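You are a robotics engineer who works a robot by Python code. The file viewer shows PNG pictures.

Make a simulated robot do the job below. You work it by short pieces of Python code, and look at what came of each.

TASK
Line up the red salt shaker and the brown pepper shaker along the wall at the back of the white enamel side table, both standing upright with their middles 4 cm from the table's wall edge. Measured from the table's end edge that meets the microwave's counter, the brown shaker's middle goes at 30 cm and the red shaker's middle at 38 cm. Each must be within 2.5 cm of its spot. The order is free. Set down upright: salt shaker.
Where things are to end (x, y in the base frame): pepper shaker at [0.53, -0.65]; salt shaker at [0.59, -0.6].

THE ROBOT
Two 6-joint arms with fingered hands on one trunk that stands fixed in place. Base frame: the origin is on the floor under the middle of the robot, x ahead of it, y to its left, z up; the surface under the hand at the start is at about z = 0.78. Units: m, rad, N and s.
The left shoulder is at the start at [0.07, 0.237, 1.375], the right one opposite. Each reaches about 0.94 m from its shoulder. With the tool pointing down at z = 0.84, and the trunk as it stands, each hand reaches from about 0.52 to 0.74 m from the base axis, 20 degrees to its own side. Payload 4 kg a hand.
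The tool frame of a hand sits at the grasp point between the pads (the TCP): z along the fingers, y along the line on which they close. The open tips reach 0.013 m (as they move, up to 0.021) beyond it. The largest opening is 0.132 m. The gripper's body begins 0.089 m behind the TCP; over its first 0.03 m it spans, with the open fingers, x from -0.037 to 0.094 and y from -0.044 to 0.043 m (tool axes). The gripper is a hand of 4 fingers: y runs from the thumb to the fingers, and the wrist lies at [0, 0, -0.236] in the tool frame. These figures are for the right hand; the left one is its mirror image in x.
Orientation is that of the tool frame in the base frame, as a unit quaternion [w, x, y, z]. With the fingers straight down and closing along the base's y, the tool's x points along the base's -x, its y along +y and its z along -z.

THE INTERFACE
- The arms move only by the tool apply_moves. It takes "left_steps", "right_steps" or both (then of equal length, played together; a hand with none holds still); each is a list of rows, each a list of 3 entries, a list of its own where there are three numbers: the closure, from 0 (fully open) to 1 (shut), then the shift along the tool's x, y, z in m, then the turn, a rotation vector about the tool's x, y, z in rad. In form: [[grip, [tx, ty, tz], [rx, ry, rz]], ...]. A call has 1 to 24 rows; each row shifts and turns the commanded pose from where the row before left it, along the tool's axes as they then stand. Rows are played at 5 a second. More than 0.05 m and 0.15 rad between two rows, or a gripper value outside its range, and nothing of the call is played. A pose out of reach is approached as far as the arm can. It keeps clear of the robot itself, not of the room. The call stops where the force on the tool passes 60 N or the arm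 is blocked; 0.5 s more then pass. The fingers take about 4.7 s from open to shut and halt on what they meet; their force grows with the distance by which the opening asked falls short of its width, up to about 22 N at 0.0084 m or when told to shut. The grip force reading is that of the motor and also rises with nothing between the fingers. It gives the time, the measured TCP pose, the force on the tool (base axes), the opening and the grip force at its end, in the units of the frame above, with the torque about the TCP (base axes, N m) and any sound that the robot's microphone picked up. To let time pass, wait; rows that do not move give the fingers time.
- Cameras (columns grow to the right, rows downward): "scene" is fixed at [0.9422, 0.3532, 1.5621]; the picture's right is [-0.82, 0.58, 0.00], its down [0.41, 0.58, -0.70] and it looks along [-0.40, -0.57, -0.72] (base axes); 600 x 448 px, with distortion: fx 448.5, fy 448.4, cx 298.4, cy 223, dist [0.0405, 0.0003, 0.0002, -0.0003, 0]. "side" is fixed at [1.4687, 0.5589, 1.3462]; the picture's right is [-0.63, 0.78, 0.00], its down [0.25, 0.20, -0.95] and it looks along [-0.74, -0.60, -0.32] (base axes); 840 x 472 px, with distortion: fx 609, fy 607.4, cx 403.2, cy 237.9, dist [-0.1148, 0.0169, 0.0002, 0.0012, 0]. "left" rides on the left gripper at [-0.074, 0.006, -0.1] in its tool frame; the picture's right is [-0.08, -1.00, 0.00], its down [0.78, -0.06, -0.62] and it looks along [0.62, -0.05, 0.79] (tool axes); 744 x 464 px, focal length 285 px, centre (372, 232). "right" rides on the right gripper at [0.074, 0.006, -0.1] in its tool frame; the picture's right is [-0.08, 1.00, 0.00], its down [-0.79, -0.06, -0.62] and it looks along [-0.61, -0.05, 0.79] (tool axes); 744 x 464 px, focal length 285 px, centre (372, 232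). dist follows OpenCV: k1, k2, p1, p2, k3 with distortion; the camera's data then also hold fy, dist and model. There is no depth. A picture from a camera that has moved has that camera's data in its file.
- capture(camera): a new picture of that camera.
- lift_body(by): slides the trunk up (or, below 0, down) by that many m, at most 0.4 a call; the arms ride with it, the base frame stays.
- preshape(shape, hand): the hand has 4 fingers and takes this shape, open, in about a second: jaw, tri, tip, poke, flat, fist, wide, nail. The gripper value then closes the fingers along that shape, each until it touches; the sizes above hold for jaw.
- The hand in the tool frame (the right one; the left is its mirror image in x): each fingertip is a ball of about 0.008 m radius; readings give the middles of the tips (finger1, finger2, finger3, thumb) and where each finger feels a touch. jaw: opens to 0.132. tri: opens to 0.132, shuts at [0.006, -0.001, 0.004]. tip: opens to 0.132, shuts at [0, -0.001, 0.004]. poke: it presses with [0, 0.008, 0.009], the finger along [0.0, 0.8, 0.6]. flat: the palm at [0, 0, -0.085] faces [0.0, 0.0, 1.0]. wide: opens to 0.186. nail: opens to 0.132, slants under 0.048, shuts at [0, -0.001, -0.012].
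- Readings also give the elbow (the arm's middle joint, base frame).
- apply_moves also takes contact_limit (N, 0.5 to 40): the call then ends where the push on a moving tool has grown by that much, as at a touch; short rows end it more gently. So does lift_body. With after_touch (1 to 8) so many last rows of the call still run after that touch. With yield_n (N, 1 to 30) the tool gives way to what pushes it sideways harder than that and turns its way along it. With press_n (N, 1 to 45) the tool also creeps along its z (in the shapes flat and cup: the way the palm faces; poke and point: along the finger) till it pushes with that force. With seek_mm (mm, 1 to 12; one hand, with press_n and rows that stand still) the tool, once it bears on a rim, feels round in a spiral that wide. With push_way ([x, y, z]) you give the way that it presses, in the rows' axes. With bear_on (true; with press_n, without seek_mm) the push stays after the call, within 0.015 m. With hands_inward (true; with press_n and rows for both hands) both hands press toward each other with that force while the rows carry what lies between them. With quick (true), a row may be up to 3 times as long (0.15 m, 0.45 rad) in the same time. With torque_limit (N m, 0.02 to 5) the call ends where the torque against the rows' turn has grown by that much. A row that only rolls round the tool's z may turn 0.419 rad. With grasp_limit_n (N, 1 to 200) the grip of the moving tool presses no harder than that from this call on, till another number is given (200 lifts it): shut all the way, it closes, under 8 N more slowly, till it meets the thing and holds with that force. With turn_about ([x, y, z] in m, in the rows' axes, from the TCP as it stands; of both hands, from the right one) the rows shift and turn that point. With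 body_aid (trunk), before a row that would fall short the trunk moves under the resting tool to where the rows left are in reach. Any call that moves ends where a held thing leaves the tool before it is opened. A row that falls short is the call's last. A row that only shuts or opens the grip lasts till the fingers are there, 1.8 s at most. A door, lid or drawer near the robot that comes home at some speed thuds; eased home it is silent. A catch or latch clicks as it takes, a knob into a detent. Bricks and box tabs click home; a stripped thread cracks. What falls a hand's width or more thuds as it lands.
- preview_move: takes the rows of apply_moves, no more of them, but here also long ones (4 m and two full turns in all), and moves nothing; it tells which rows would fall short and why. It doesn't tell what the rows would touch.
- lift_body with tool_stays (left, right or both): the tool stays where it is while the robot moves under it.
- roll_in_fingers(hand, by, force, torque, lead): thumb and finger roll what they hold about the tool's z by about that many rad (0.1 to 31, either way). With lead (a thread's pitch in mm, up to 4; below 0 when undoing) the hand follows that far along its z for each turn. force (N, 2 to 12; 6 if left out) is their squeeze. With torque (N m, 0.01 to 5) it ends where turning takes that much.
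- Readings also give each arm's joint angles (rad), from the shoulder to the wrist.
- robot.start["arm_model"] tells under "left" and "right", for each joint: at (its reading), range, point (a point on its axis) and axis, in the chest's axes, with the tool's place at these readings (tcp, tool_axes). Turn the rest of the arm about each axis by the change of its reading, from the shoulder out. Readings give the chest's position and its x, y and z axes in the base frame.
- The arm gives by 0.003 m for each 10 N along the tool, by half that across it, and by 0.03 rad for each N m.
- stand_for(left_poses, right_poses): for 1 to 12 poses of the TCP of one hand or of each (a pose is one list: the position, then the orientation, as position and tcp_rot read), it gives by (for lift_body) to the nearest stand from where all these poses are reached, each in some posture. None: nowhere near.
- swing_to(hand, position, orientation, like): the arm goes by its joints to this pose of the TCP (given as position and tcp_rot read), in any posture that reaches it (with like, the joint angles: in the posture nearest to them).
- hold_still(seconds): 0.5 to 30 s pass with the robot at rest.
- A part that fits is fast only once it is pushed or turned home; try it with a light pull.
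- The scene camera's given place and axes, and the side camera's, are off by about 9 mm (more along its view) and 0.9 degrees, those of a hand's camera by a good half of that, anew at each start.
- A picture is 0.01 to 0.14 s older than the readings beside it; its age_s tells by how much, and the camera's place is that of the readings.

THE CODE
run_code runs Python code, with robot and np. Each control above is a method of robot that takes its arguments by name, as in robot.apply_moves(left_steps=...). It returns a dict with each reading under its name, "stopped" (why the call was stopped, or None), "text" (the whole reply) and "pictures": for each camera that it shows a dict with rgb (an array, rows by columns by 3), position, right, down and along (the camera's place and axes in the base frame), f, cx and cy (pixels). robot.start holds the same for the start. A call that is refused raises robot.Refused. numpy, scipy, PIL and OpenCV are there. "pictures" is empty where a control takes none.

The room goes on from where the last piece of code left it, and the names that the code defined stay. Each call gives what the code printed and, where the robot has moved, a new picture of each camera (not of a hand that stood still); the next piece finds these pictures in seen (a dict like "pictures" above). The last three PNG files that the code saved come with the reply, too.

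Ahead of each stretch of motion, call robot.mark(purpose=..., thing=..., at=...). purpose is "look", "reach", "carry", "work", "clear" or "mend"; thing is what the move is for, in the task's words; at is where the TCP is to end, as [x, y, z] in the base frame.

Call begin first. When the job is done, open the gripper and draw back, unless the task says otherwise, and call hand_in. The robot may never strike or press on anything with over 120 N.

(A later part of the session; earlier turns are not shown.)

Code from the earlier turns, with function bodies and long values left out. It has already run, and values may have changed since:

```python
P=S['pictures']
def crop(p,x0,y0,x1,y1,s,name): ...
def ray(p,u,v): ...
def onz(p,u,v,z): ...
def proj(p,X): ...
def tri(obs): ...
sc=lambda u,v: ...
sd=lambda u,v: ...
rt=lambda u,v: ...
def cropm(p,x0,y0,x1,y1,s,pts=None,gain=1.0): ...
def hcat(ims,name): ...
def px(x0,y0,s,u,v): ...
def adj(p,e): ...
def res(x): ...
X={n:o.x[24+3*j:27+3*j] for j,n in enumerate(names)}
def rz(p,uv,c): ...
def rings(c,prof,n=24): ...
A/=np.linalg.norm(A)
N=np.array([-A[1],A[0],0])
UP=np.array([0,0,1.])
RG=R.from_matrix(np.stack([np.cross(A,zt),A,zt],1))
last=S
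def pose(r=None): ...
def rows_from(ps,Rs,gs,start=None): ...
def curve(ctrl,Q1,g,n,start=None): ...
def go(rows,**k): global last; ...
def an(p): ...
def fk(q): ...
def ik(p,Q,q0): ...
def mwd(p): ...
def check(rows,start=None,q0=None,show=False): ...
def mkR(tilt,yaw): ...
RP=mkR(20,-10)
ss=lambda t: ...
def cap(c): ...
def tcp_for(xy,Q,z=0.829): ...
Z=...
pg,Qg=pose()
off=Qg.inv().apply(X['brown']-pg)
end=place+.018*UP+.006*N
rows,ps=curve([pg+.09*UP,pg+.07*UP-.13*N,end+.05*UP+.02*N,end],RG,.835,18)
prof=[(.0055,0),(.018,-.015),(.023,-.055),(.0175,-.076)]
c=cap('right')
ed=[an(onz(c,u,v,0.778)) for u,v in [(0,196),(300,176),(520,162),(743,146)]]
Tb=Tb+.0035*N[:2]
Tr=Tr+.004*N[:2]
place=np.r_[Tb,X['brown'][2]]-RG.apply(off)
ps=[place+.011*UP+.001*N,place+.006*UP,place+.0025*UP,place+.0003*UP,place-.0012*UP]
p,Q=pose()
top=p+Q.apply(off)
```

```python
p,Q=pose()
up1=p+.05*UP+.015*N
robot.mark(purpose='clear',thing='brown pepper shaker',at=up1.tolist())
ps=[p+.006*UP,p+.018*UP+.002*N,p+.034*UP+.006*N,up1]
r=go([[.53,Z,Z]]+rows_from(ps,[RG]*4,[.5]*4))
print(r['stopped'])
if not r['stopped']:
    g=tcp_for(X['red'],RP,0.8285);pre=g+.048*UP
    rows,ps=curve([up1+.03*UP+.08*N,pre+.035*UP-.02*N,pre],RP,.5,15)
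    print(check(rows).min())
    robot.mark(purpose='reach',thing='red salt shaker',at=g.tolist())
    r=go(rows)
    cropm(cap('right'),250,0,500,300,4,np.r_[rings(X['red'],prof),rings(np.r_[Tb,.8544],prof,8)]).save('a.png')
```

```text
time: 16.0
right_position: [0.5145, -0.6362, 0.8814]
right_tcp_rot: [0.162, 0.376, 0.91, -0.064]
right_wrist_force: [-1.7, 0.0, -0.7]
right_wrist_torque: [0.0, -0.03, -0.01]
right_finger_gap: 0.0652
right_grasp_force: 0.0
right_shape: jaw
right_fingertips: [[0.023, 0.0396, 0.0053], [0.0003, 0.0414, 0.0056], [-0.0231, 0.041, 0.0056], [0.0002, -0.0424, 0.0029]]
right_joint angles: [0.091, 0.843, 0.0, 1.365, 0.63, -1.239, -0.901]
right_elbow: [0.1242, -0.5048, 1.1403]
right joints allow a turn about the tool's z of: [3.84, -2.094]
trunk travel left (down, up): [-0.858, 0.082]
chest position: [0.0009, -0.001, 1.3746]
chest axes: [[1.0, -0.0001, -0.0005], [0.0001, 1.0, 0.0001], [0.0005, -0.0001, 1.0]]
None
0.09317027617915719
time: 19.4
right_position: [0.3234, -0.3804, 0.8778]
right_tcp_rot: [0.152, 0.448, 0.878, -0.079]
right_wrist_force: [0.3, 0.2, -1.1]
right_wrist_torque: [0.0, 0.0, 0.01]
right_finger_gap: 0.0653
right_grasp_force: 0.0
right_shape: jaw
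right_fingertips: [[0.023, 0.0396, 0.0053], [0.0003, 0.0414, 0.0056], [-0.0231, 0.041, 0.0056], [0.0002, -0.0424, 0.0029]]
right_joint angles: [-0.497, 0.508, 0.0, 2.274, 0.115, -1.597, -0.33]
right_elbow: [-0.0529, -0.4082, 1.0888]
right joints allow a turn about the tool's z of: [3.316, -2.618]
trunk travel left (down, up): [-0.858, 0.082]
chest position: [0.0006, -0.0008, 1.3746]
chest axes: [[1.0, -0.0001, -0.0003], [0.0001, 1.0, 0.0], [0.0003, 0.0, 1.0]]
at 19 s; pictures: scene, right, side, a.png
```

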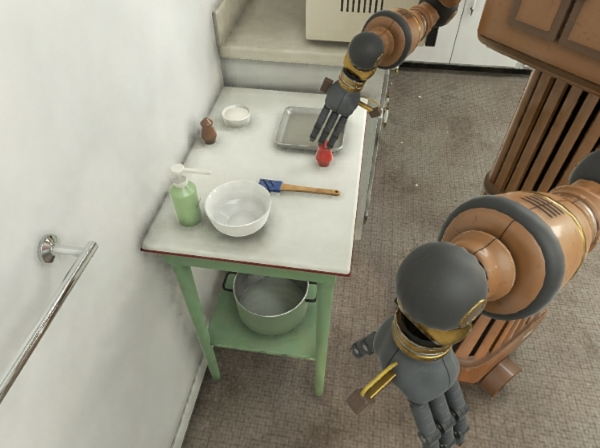

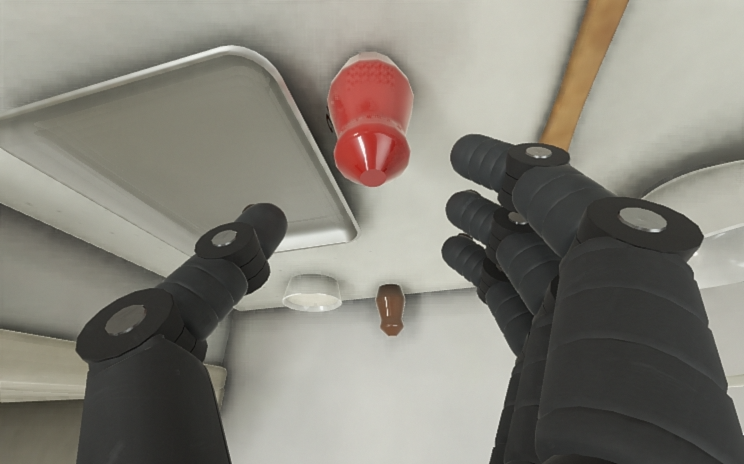

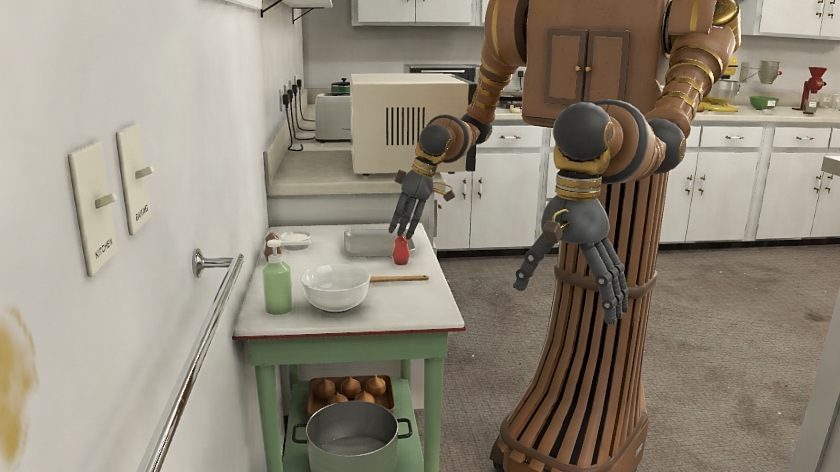

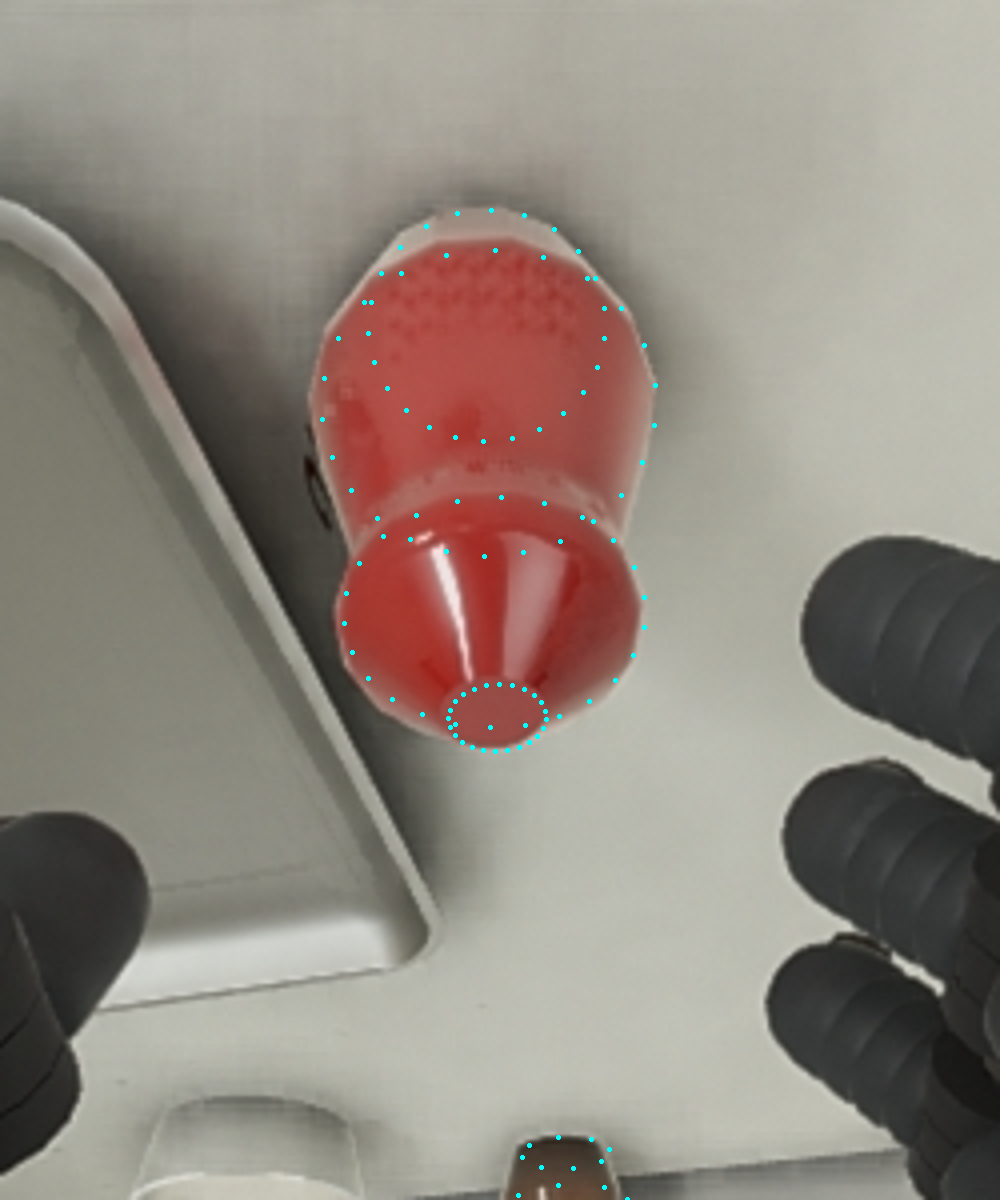

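```python
def refresh():
    global last
    r=robot.capture(camera='right')
    if 'right_position' in r: last=r
    print('settled',pose()[0],'right_position' in r)
refresh()
g=tcp_for(X['red'],RP,0.8285)-.0008*A
rows,ps=curve([g],RP,[.5,.52,.54,.56,.58,.61],6)
r=go(rows+[[.835,Z,Z],[.835,Z,Z]],grasp_limit_n=9)
print(g)
cropm(cap('right'),230,70,510,320,4,rings(X['red'],prof)).save('a.png')
```

```text
settled [ 0.3234 -0.3804  0.8778] False
time: 22.3
right_position: [0.3236, -0.3794, 0.8335]
right_tcp_rot: [0.156, 0.452, 0.874, -0.08]
right_wrist_force: [-0.8, -0.1, 0.0]
right_mean force: [0.02, -0.24, 0.03]
right_wrist_torque: [0.04, 0.01, -0.01]
right_finger_gap: 0.0275
right_grasp_force: 8.5
right_shape: jaw
right_fingertips: [[0.0227, 0.0179, 0.0042], [0.0003, 0.0267, 0.0048], [-0.0237, 0.0182, 0.004], [0.0, -0.021, 0.0033]]
right_touch: [-, [0.0004, 0.0199, 0.0052], -, [-0.0006, -0.013, 0.0031]]
right_joint angles: [-0.501, 0.398, 0.0, 2.154, 0.023, -1.475, -0.393]
right_elbow: [-0.0622, -0.3737, 1.0654]
right joints allow a turn about the tool's z of: [3.316, -2.618]
trunk travel left (down, up): [-0.858, 0.082]
chest position: [0.0006, -0.0009, 1.3746]
chest axes: [[1.0, -0.0001, -0.0003], [0.0001, 1.0, 0.0001], [0.0003, -0.0001, 1.0]]
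[ 0.3242 -0.3796  0.8323]
at 22 s; pictures: scene, right, side, a.png
```

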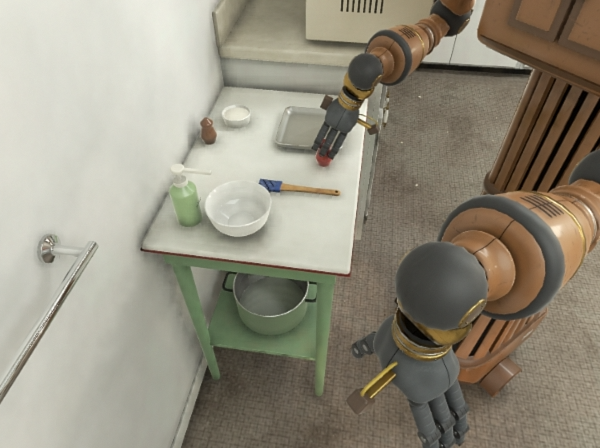

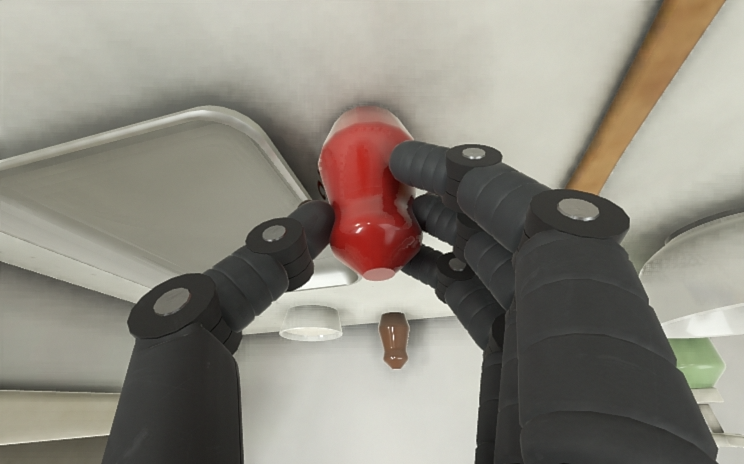

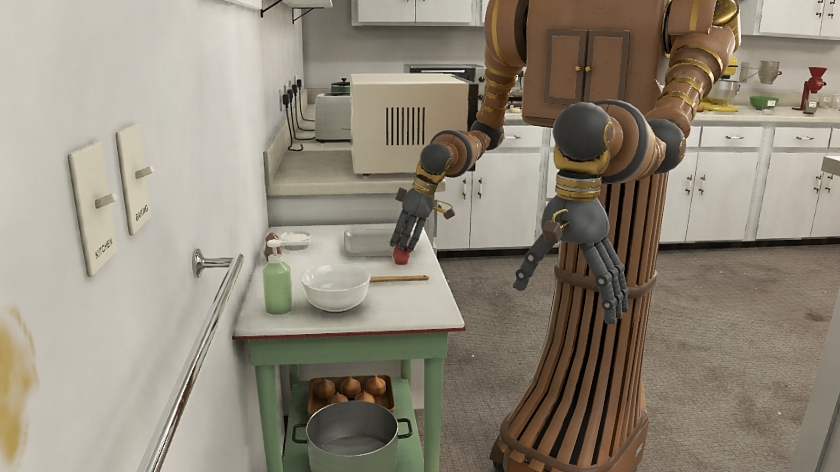

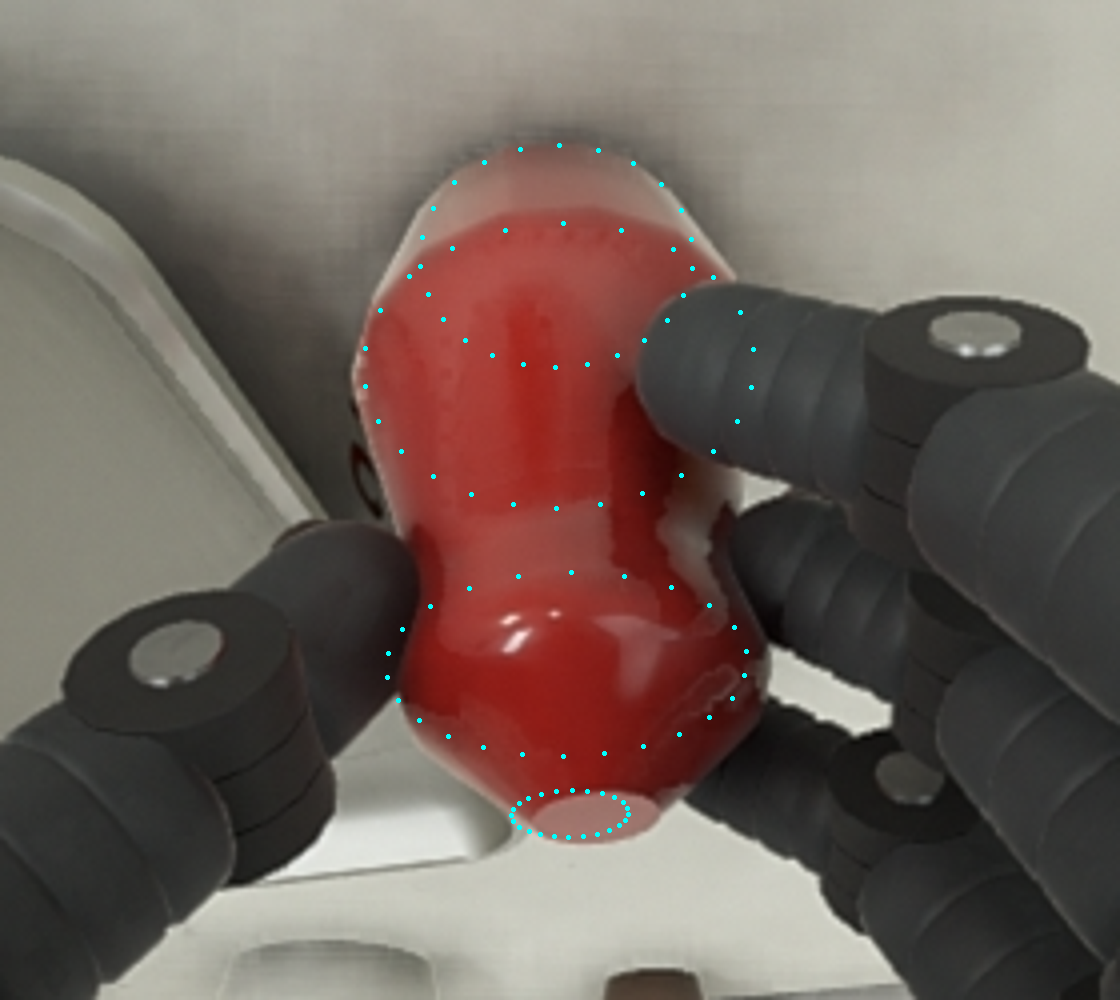

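```python
pg,Qg=pose();c=cap('right')
def intool(u,v,x):
    o,r=ray(c,u,v);o=Qg.inv().apply(o-pg);r=Qg.inv().apply(r);return o+r*(x-o[0])/r[0]
for nm,uv in [('open dist cap',(224,238)),('open dist outer',(195,247)),('open mid cap',(125,319)),('open mid outer',(76,345)),('shut dist cap',(274,233)),('shut dist outer',(246,242)),('shut mid cap',(172,302)),('shut mid outer',(127,325))]:
    print(nm,intool(*uv,0.012))
pb=rings(np.r_[Tb,.8544],prof,10)
hcat([cropm(c,365,300,425,380,8,pb),cropm(cap('scene'),190,110,230,150,12,pb)],'a.png')
```

```text
open dist cap [ 0.012  -0.0482 -0.0198]
open dist outer [ 0.012  -0.0563 -0.0238]
open mid cap [ 0.012  -0.0607 -0.0509]
open mid outer [ 0.012  -0.0679 -0.0577]
shut dist cap [ 0.012  -0.0315 -0.0185]
shut dist outer [ 0.012  -0.0397 -0.0226]
shut mid cap [ 0.012  -0.0512 -0.0461]
shut mid outer [ 0.012  -0.0589 -0.0527]
at 22 s; pictures: a.png
```

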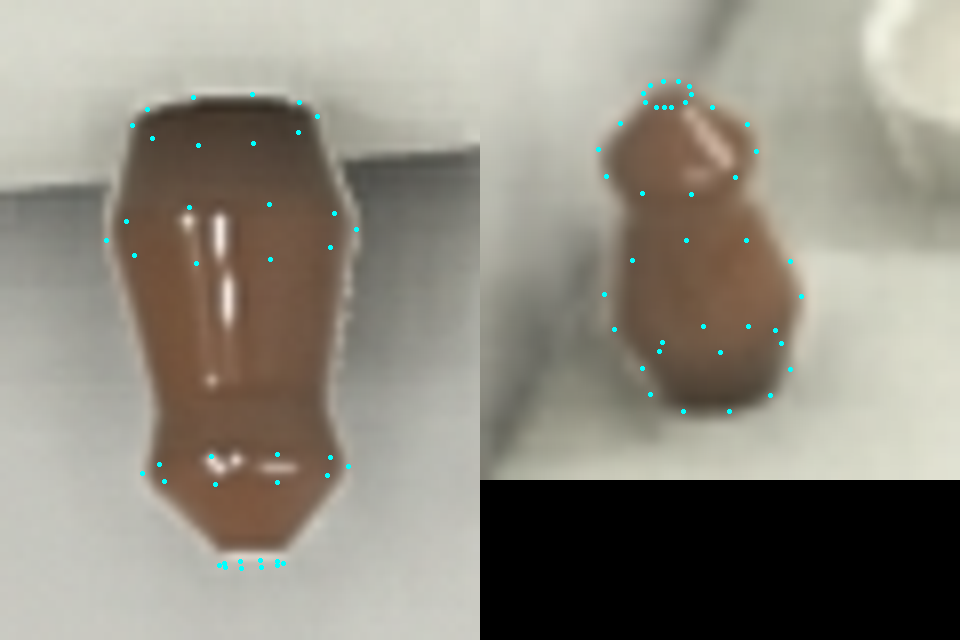

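```python
off=Qg.inv().apply(X['red']-pg)
Tr=Tr+.001*A[:2]
place=np.r_[Tr,X['red'][2]]-RG.apply(off)
end=place+.016*UP+.002*N
rows,ps=curve([pg+.085*UP,pg+.06*UP-.16*N+.03*A,end+.05*UP+.02*N+.006*A,end],RG,.835,19)
print(check(rows).min())
robot.mark(purpose='carry',thing='red salt shaker',at=place.tolist())
r=go(rows)
p,Q=pose();top=p+Q.apply(off)
cropm(cap('right'),130,70,510,320,3,rings(top,prof)).save('a.png')
hcat([cropm(cap('side'),235,190,315,290,7,rings(top,prof,8)),cropm(cap('scene'),165,90,245,190,7,rings(top,prof,8))],'b.png')
```

```text
0.13075643487801256
time: 26.5
right_position: [0.5809, -0.5904, 0.8497]
right_tcp_rot: [0.16, 0.376, 0.91, -0.066]
right_wrist_force: [0.0, 0.7, -0.8]
right_wrist_torque: [0.03, 0.01, 0.0]
right_finger_gap: 0.0254
right_grasp_force: 9.1
right_shape: jaw
right_fingertips: [[0.0228, 0.0162, 0.004], [-0.0001, 0.0252, 0.0048], [-0.0237, 0.0182, 0.004], [0.0005, -0.021, 0.0022]]
right_touch: [-, [0.0002, 0.0202, 0.0063], -, [0.0, -0.0129, 0.0036]]
right_joint angles: [0.326, 0.6, 0.0, 1.162, 0.375, -1.258, -0.983]
right_elbow: [0.1958, -0.4401, 1.103]
right joints allow a turn about the tool's z of: [3.84, -1.92]
trunk travel left (down, up): [-0.858, 0.082]
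chest position: [0.0007, -0.0011, 1.3746]
chest axes: [[1.0, -0.0001, -0.0003], [0.0001, 1.0, 0.0002], [0.0003, -0.0002, 1.0]]
at 27 s; pictures: scene, right, side, a.png, b.png
```

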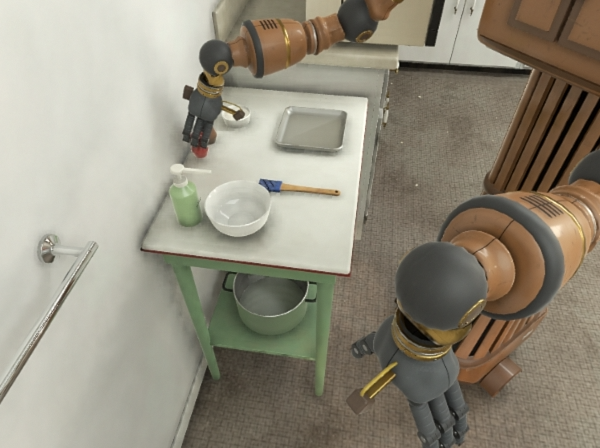

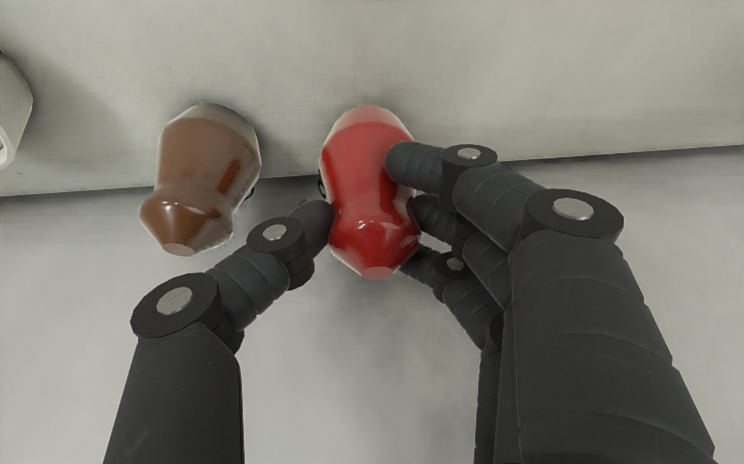

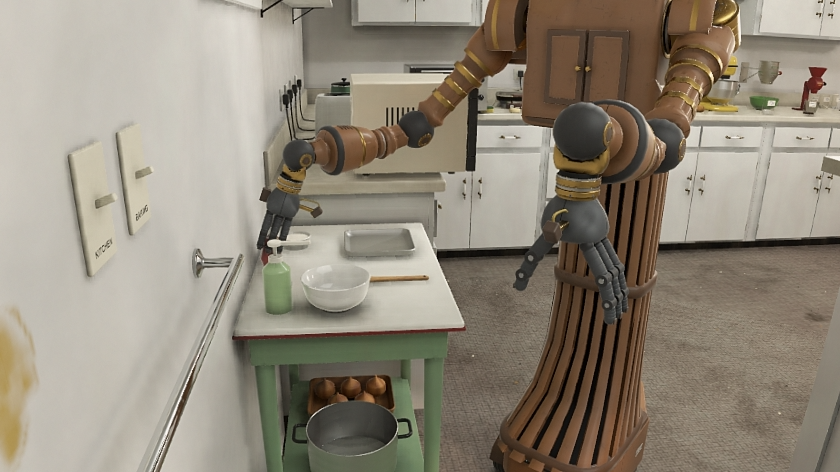

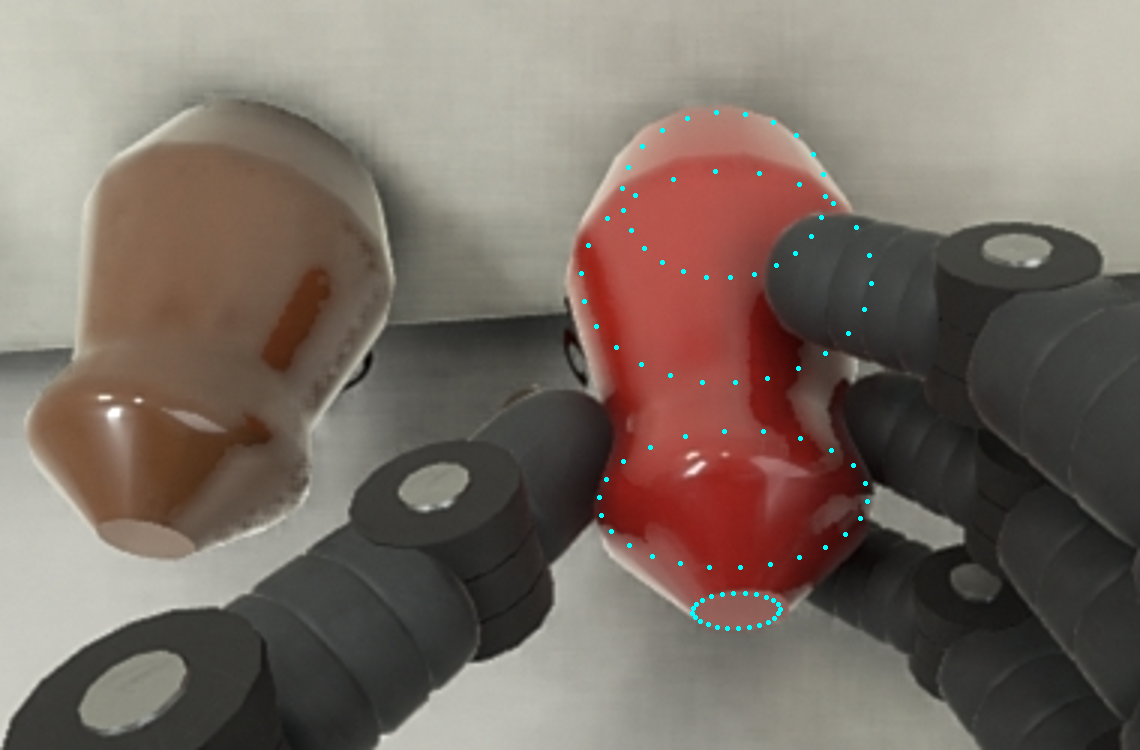

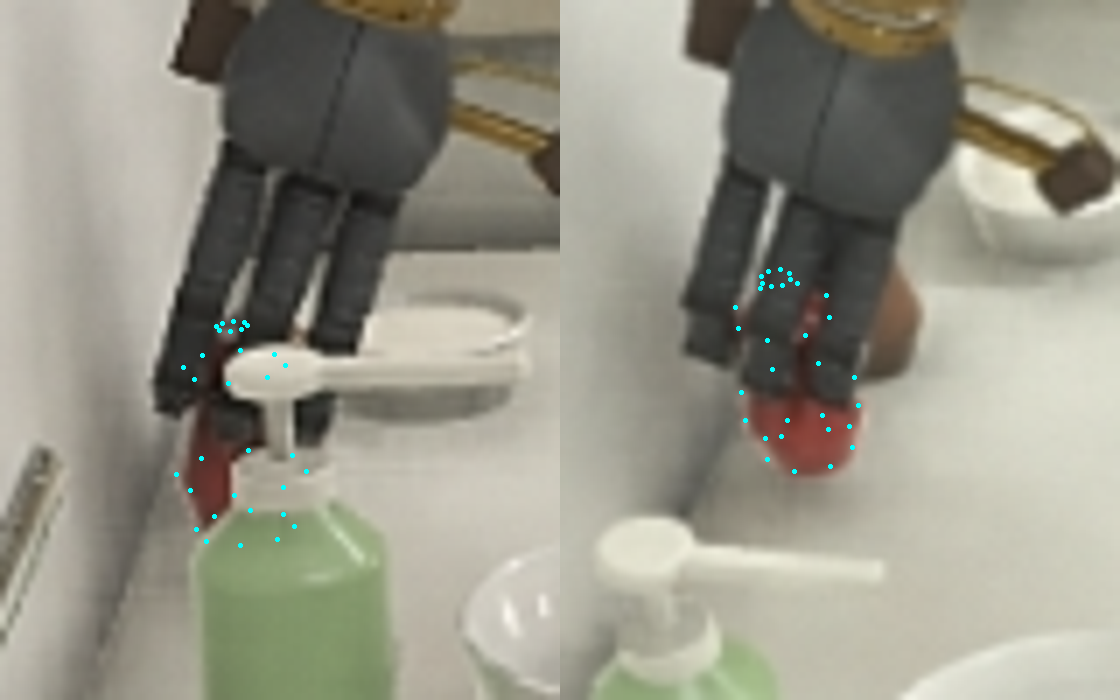

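```python
ps=[place+.010*UP+.001*N,place+.0055*UP,place+.0022*UP,place+.000*UP,place-.0015*UP]
r=go(rows_from(ps,[RG]*5,[.835]*5),contact_limit=3)
p,Q=pose();top=p+Q.apply(off);print(place,top)
cropm(cap('right'),130,70,510,320,3,rings(top,prof)).save('a.png')
```

```text
time: 28.1
right_position: [0.5808, -0.5894, 0.8347]
right_tcp_rot: [0.162, 0.376, 0.91, -0.067]
right_wrist_force: [-0.3, 0.3, 1.5]
right_wrist_torque: [0.01, -0.03, -0.04]
right_finger_gap: 0.0254
right_grasp_force: 8.7
right_shape: jaw
right_fingertips: [[0.0228, 0.0162, 0.004], [-0.0001, 0.0252, 0.0048], [-0.0237, 0.0182, 0.004], [0.0005, -0.021, 0.0022]]
right_touch: [-, [0.0011, 0.0182, 0.0047], -, [0.0001, -0.0125, 0.0045]]
right_joint angles: [0.339, 0.579, 0.0, 1.105, 0.356, -1.213, -0.997]
right_elbow: [0.1961, -0.436, 1.1031]
right joints allow a turn about the tool's z of: [4.014, -1.92]
trunk travel left (down, up): [-0.858, 0.082]
chest position: [0.0006, -0.0008, 1.3746]
chest axes: [[1.0, -0.0001, -0.0003], [0.0001, 1.0, 0.0], [0.0003, 0.0, 1.0]]
[ 0.5824 -0.5898  0.8335] [ 0.5822 -0.5905  0.8558]
at 28 s; pictures: scene, right, side, a.png
```

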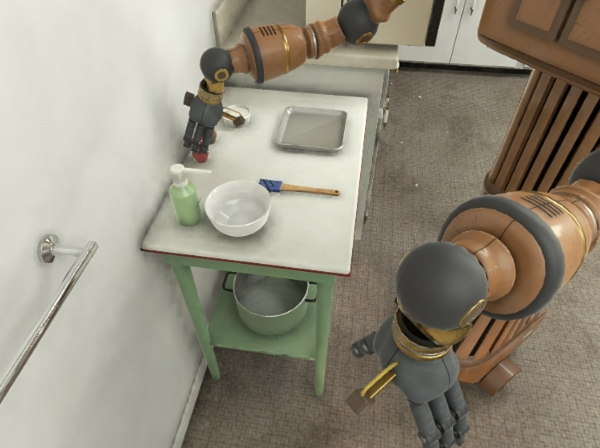

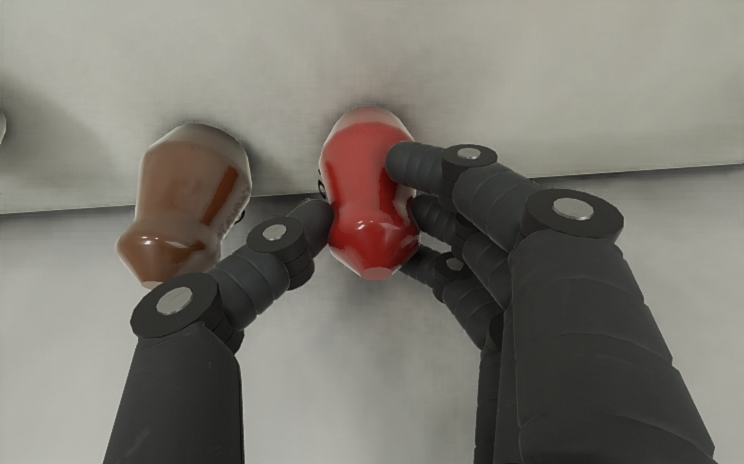

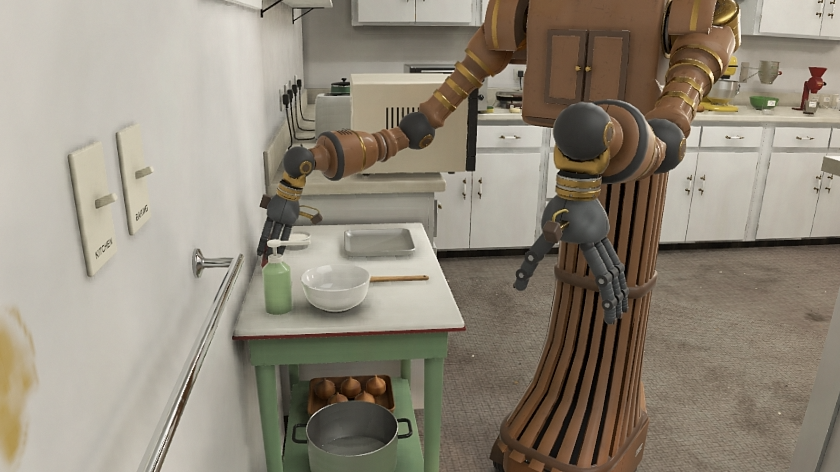

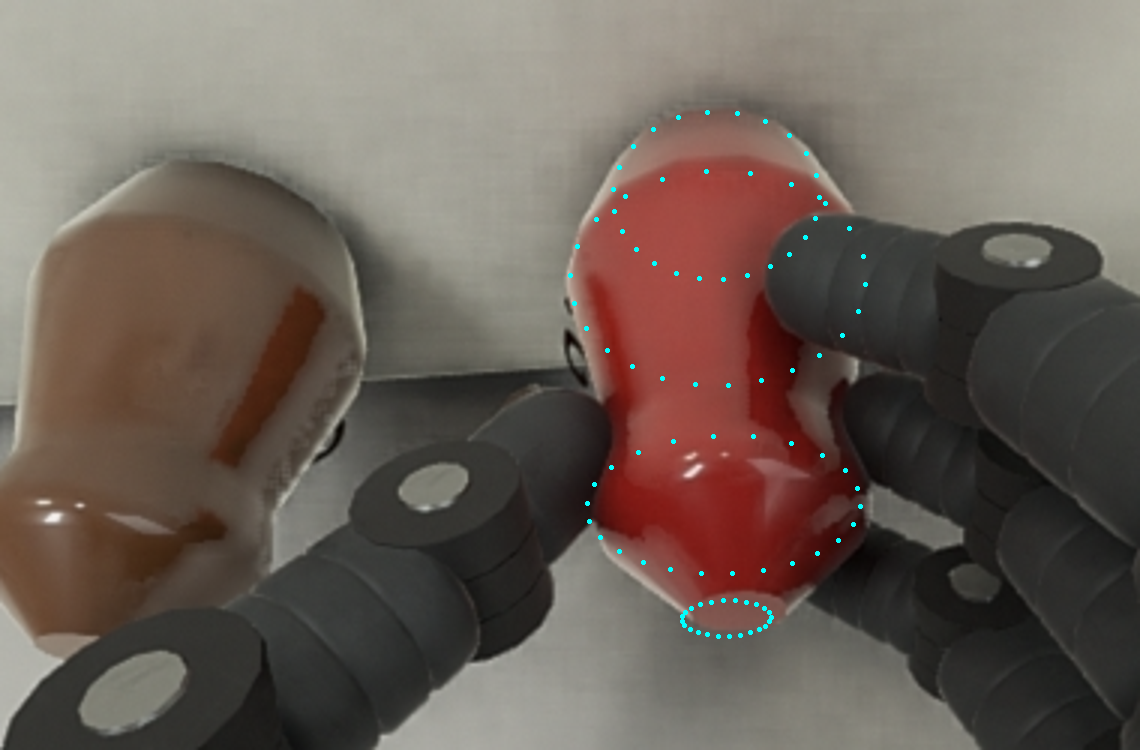

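```python
p,Q=pose()
fin=p+.15*UP+.13*N
robot.mark(purpose='clear',thing='red salt shaker',at=fin.tolist())
n=17
gs=[.575]*4+list(np.linspace(.575,0,n-3)[1:])
rows,ps=curve([p+.08*UP+.003*A,p+.14*UP+.015*N,fin],RG,gs,n)
print([( (q-p)[2].round(3),((q-p)@N).round(3),round(g,2)) for q,g in zip(ps,gs)][:7])
r=go([[.575,Z,Z]]+rows)
cr,cs,cd=cap('right'),cap('scene'),cap('side')
pp=np.r_[rings(np.r_[Tb,.8544],prof,10),rings(np.r_[Tr,.8544],prof,10)]
hcat([cropm(cr,270,90,410,220,5,pp),cropm(cs,180,110,230,175,10,pp)],'a.png')
```

```text
[(np.float64(0.002), np.float64(0.0), 0.57), (np.float64(0.009), np.float64(0.0), 0.57), (np.float64(0.019), np.float64(0.0), 0.57), (np.float64(0.032), np.float64(0.001), 0.57), (np.float64(0.047), np.float64(0.003), np.float64(0.53)), (np.float64(0.063), np.float64(0.006), np.float64(0.49)), (np.float64(0.079), np.float64(0.01), np.float64(0.44))]
time: 33.2
right_position: [0.4893, -0.4995, 0.981]
right_tcp_rot: [0.159, 0.374, 0.911, -0.067]
right_wrist_force: [1.0, 0.3, -0.2]
right_wrist_torque: [-0.05, 0.05, 0.0]
right_finger_gap: 0.1317
right_grasp_force: 0.1
right_shape: jaw
right_fingertips: [[0.0228, 0.0744, 0.0047], [-0.0004, 0.0743, 0.0055], [-0.0234, 0.0737, 0.0052], [0.0001, -0.0766, 0.0042]]
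right_joint angles: [0.002, 0.876, 0.0, 1.934, 0.607, -1.625, -0.553]
right_elbow: [0.1022, -0.5115, 1.1427]
right joints allow a turn about the tool's z of: [3.491, -2.443]
trunk travel left (down, up): [-0.858, 0.082]
chest position: [0.0007, -0.001, 1.3746]
chest axes: [[1.0, -0.0001, -0.0003], [0.0001, 1.0, 0.0001], [0.0003, -0.0001, 1.0]]
at 33 s; pictures: scene, right, side, a.png
```

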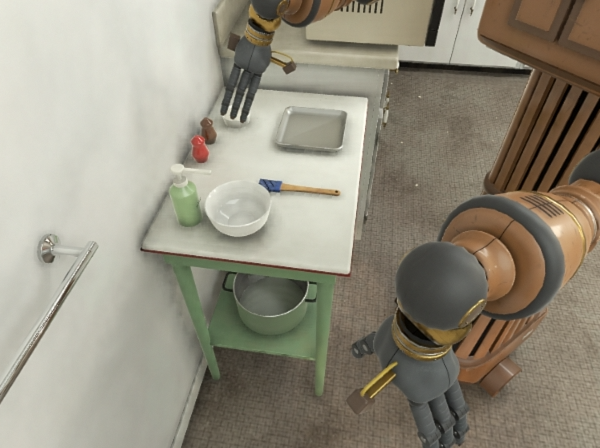

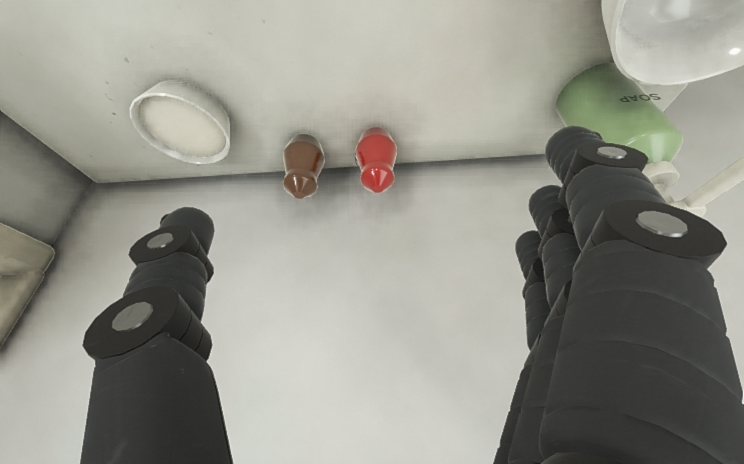

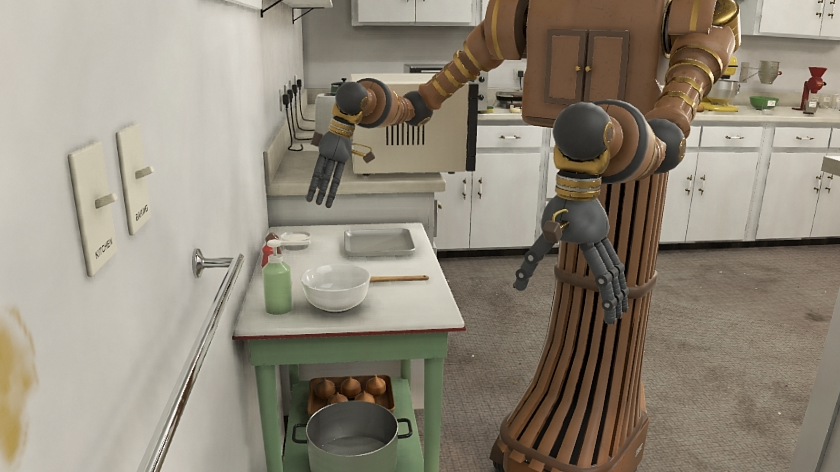

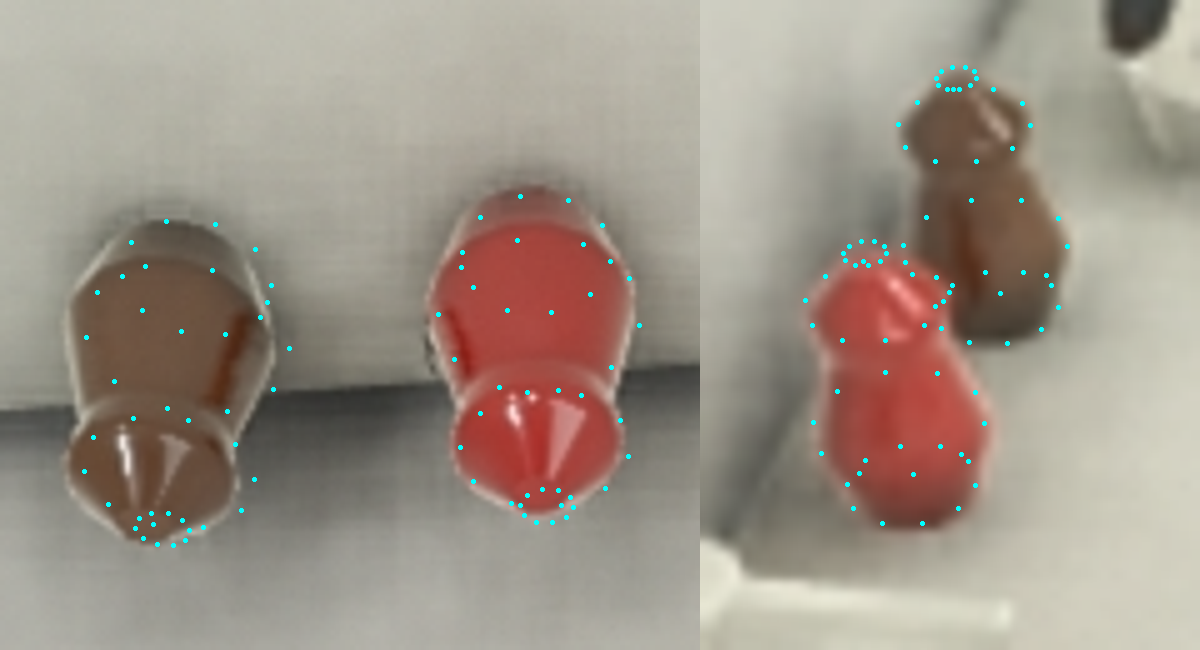

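```python
corner=onz(cr,96,182,.778);e2=onz(cr,540,154,.778);d=(e2-corner)/np.linalg.norm(e2-corner);nn=np.cross(UP,d)
for nm,a,b,t in [('pepper',(150,528),(258,79),(.53,-.65)),('salt',(540,497),(169,259),(.59,-.6))]:
    Y,e=tri([(cr,*px(270,90,5,*a)),(cs,*px(180,110,10,*b))])
    print(nm,Y,e,'from end',round((Y-corner)@d,3),'from wall edge',round((Y-corner)@nn,3),'off given',round(np.linalg.norm(Y[:2]-t),3))
hcat([cropm(P['scene'],130,0,450,290,2),cropm(cs,130,0,450,290,2)],'a.png')
```

```text
pepper [ 0.5255 -0.6514  0.8525] [0.0004, 0.0004] from end 0.299 from wall edge 0.037 off given 0.005
salt [ 0.5828 -0.5919  0.8519] [0.0001, 0.0001] from end 0.381 from wall edge 0.038 off given 0.011
at 33 s; pictures: a.png
```

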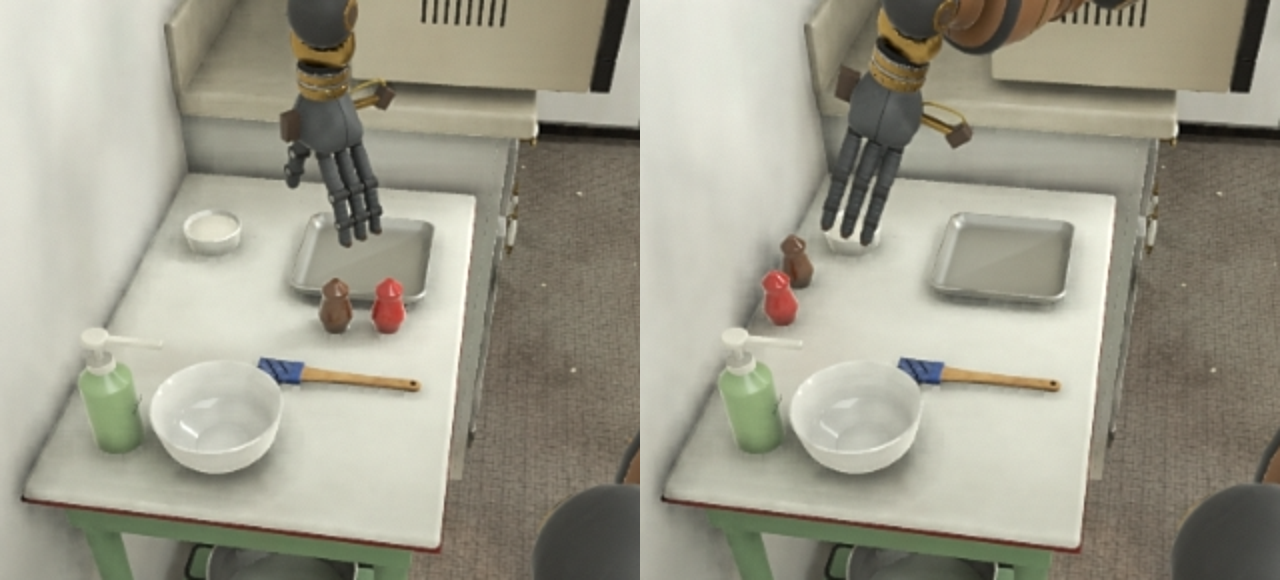

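Request:
hand_in()

```text
Handed in.
```

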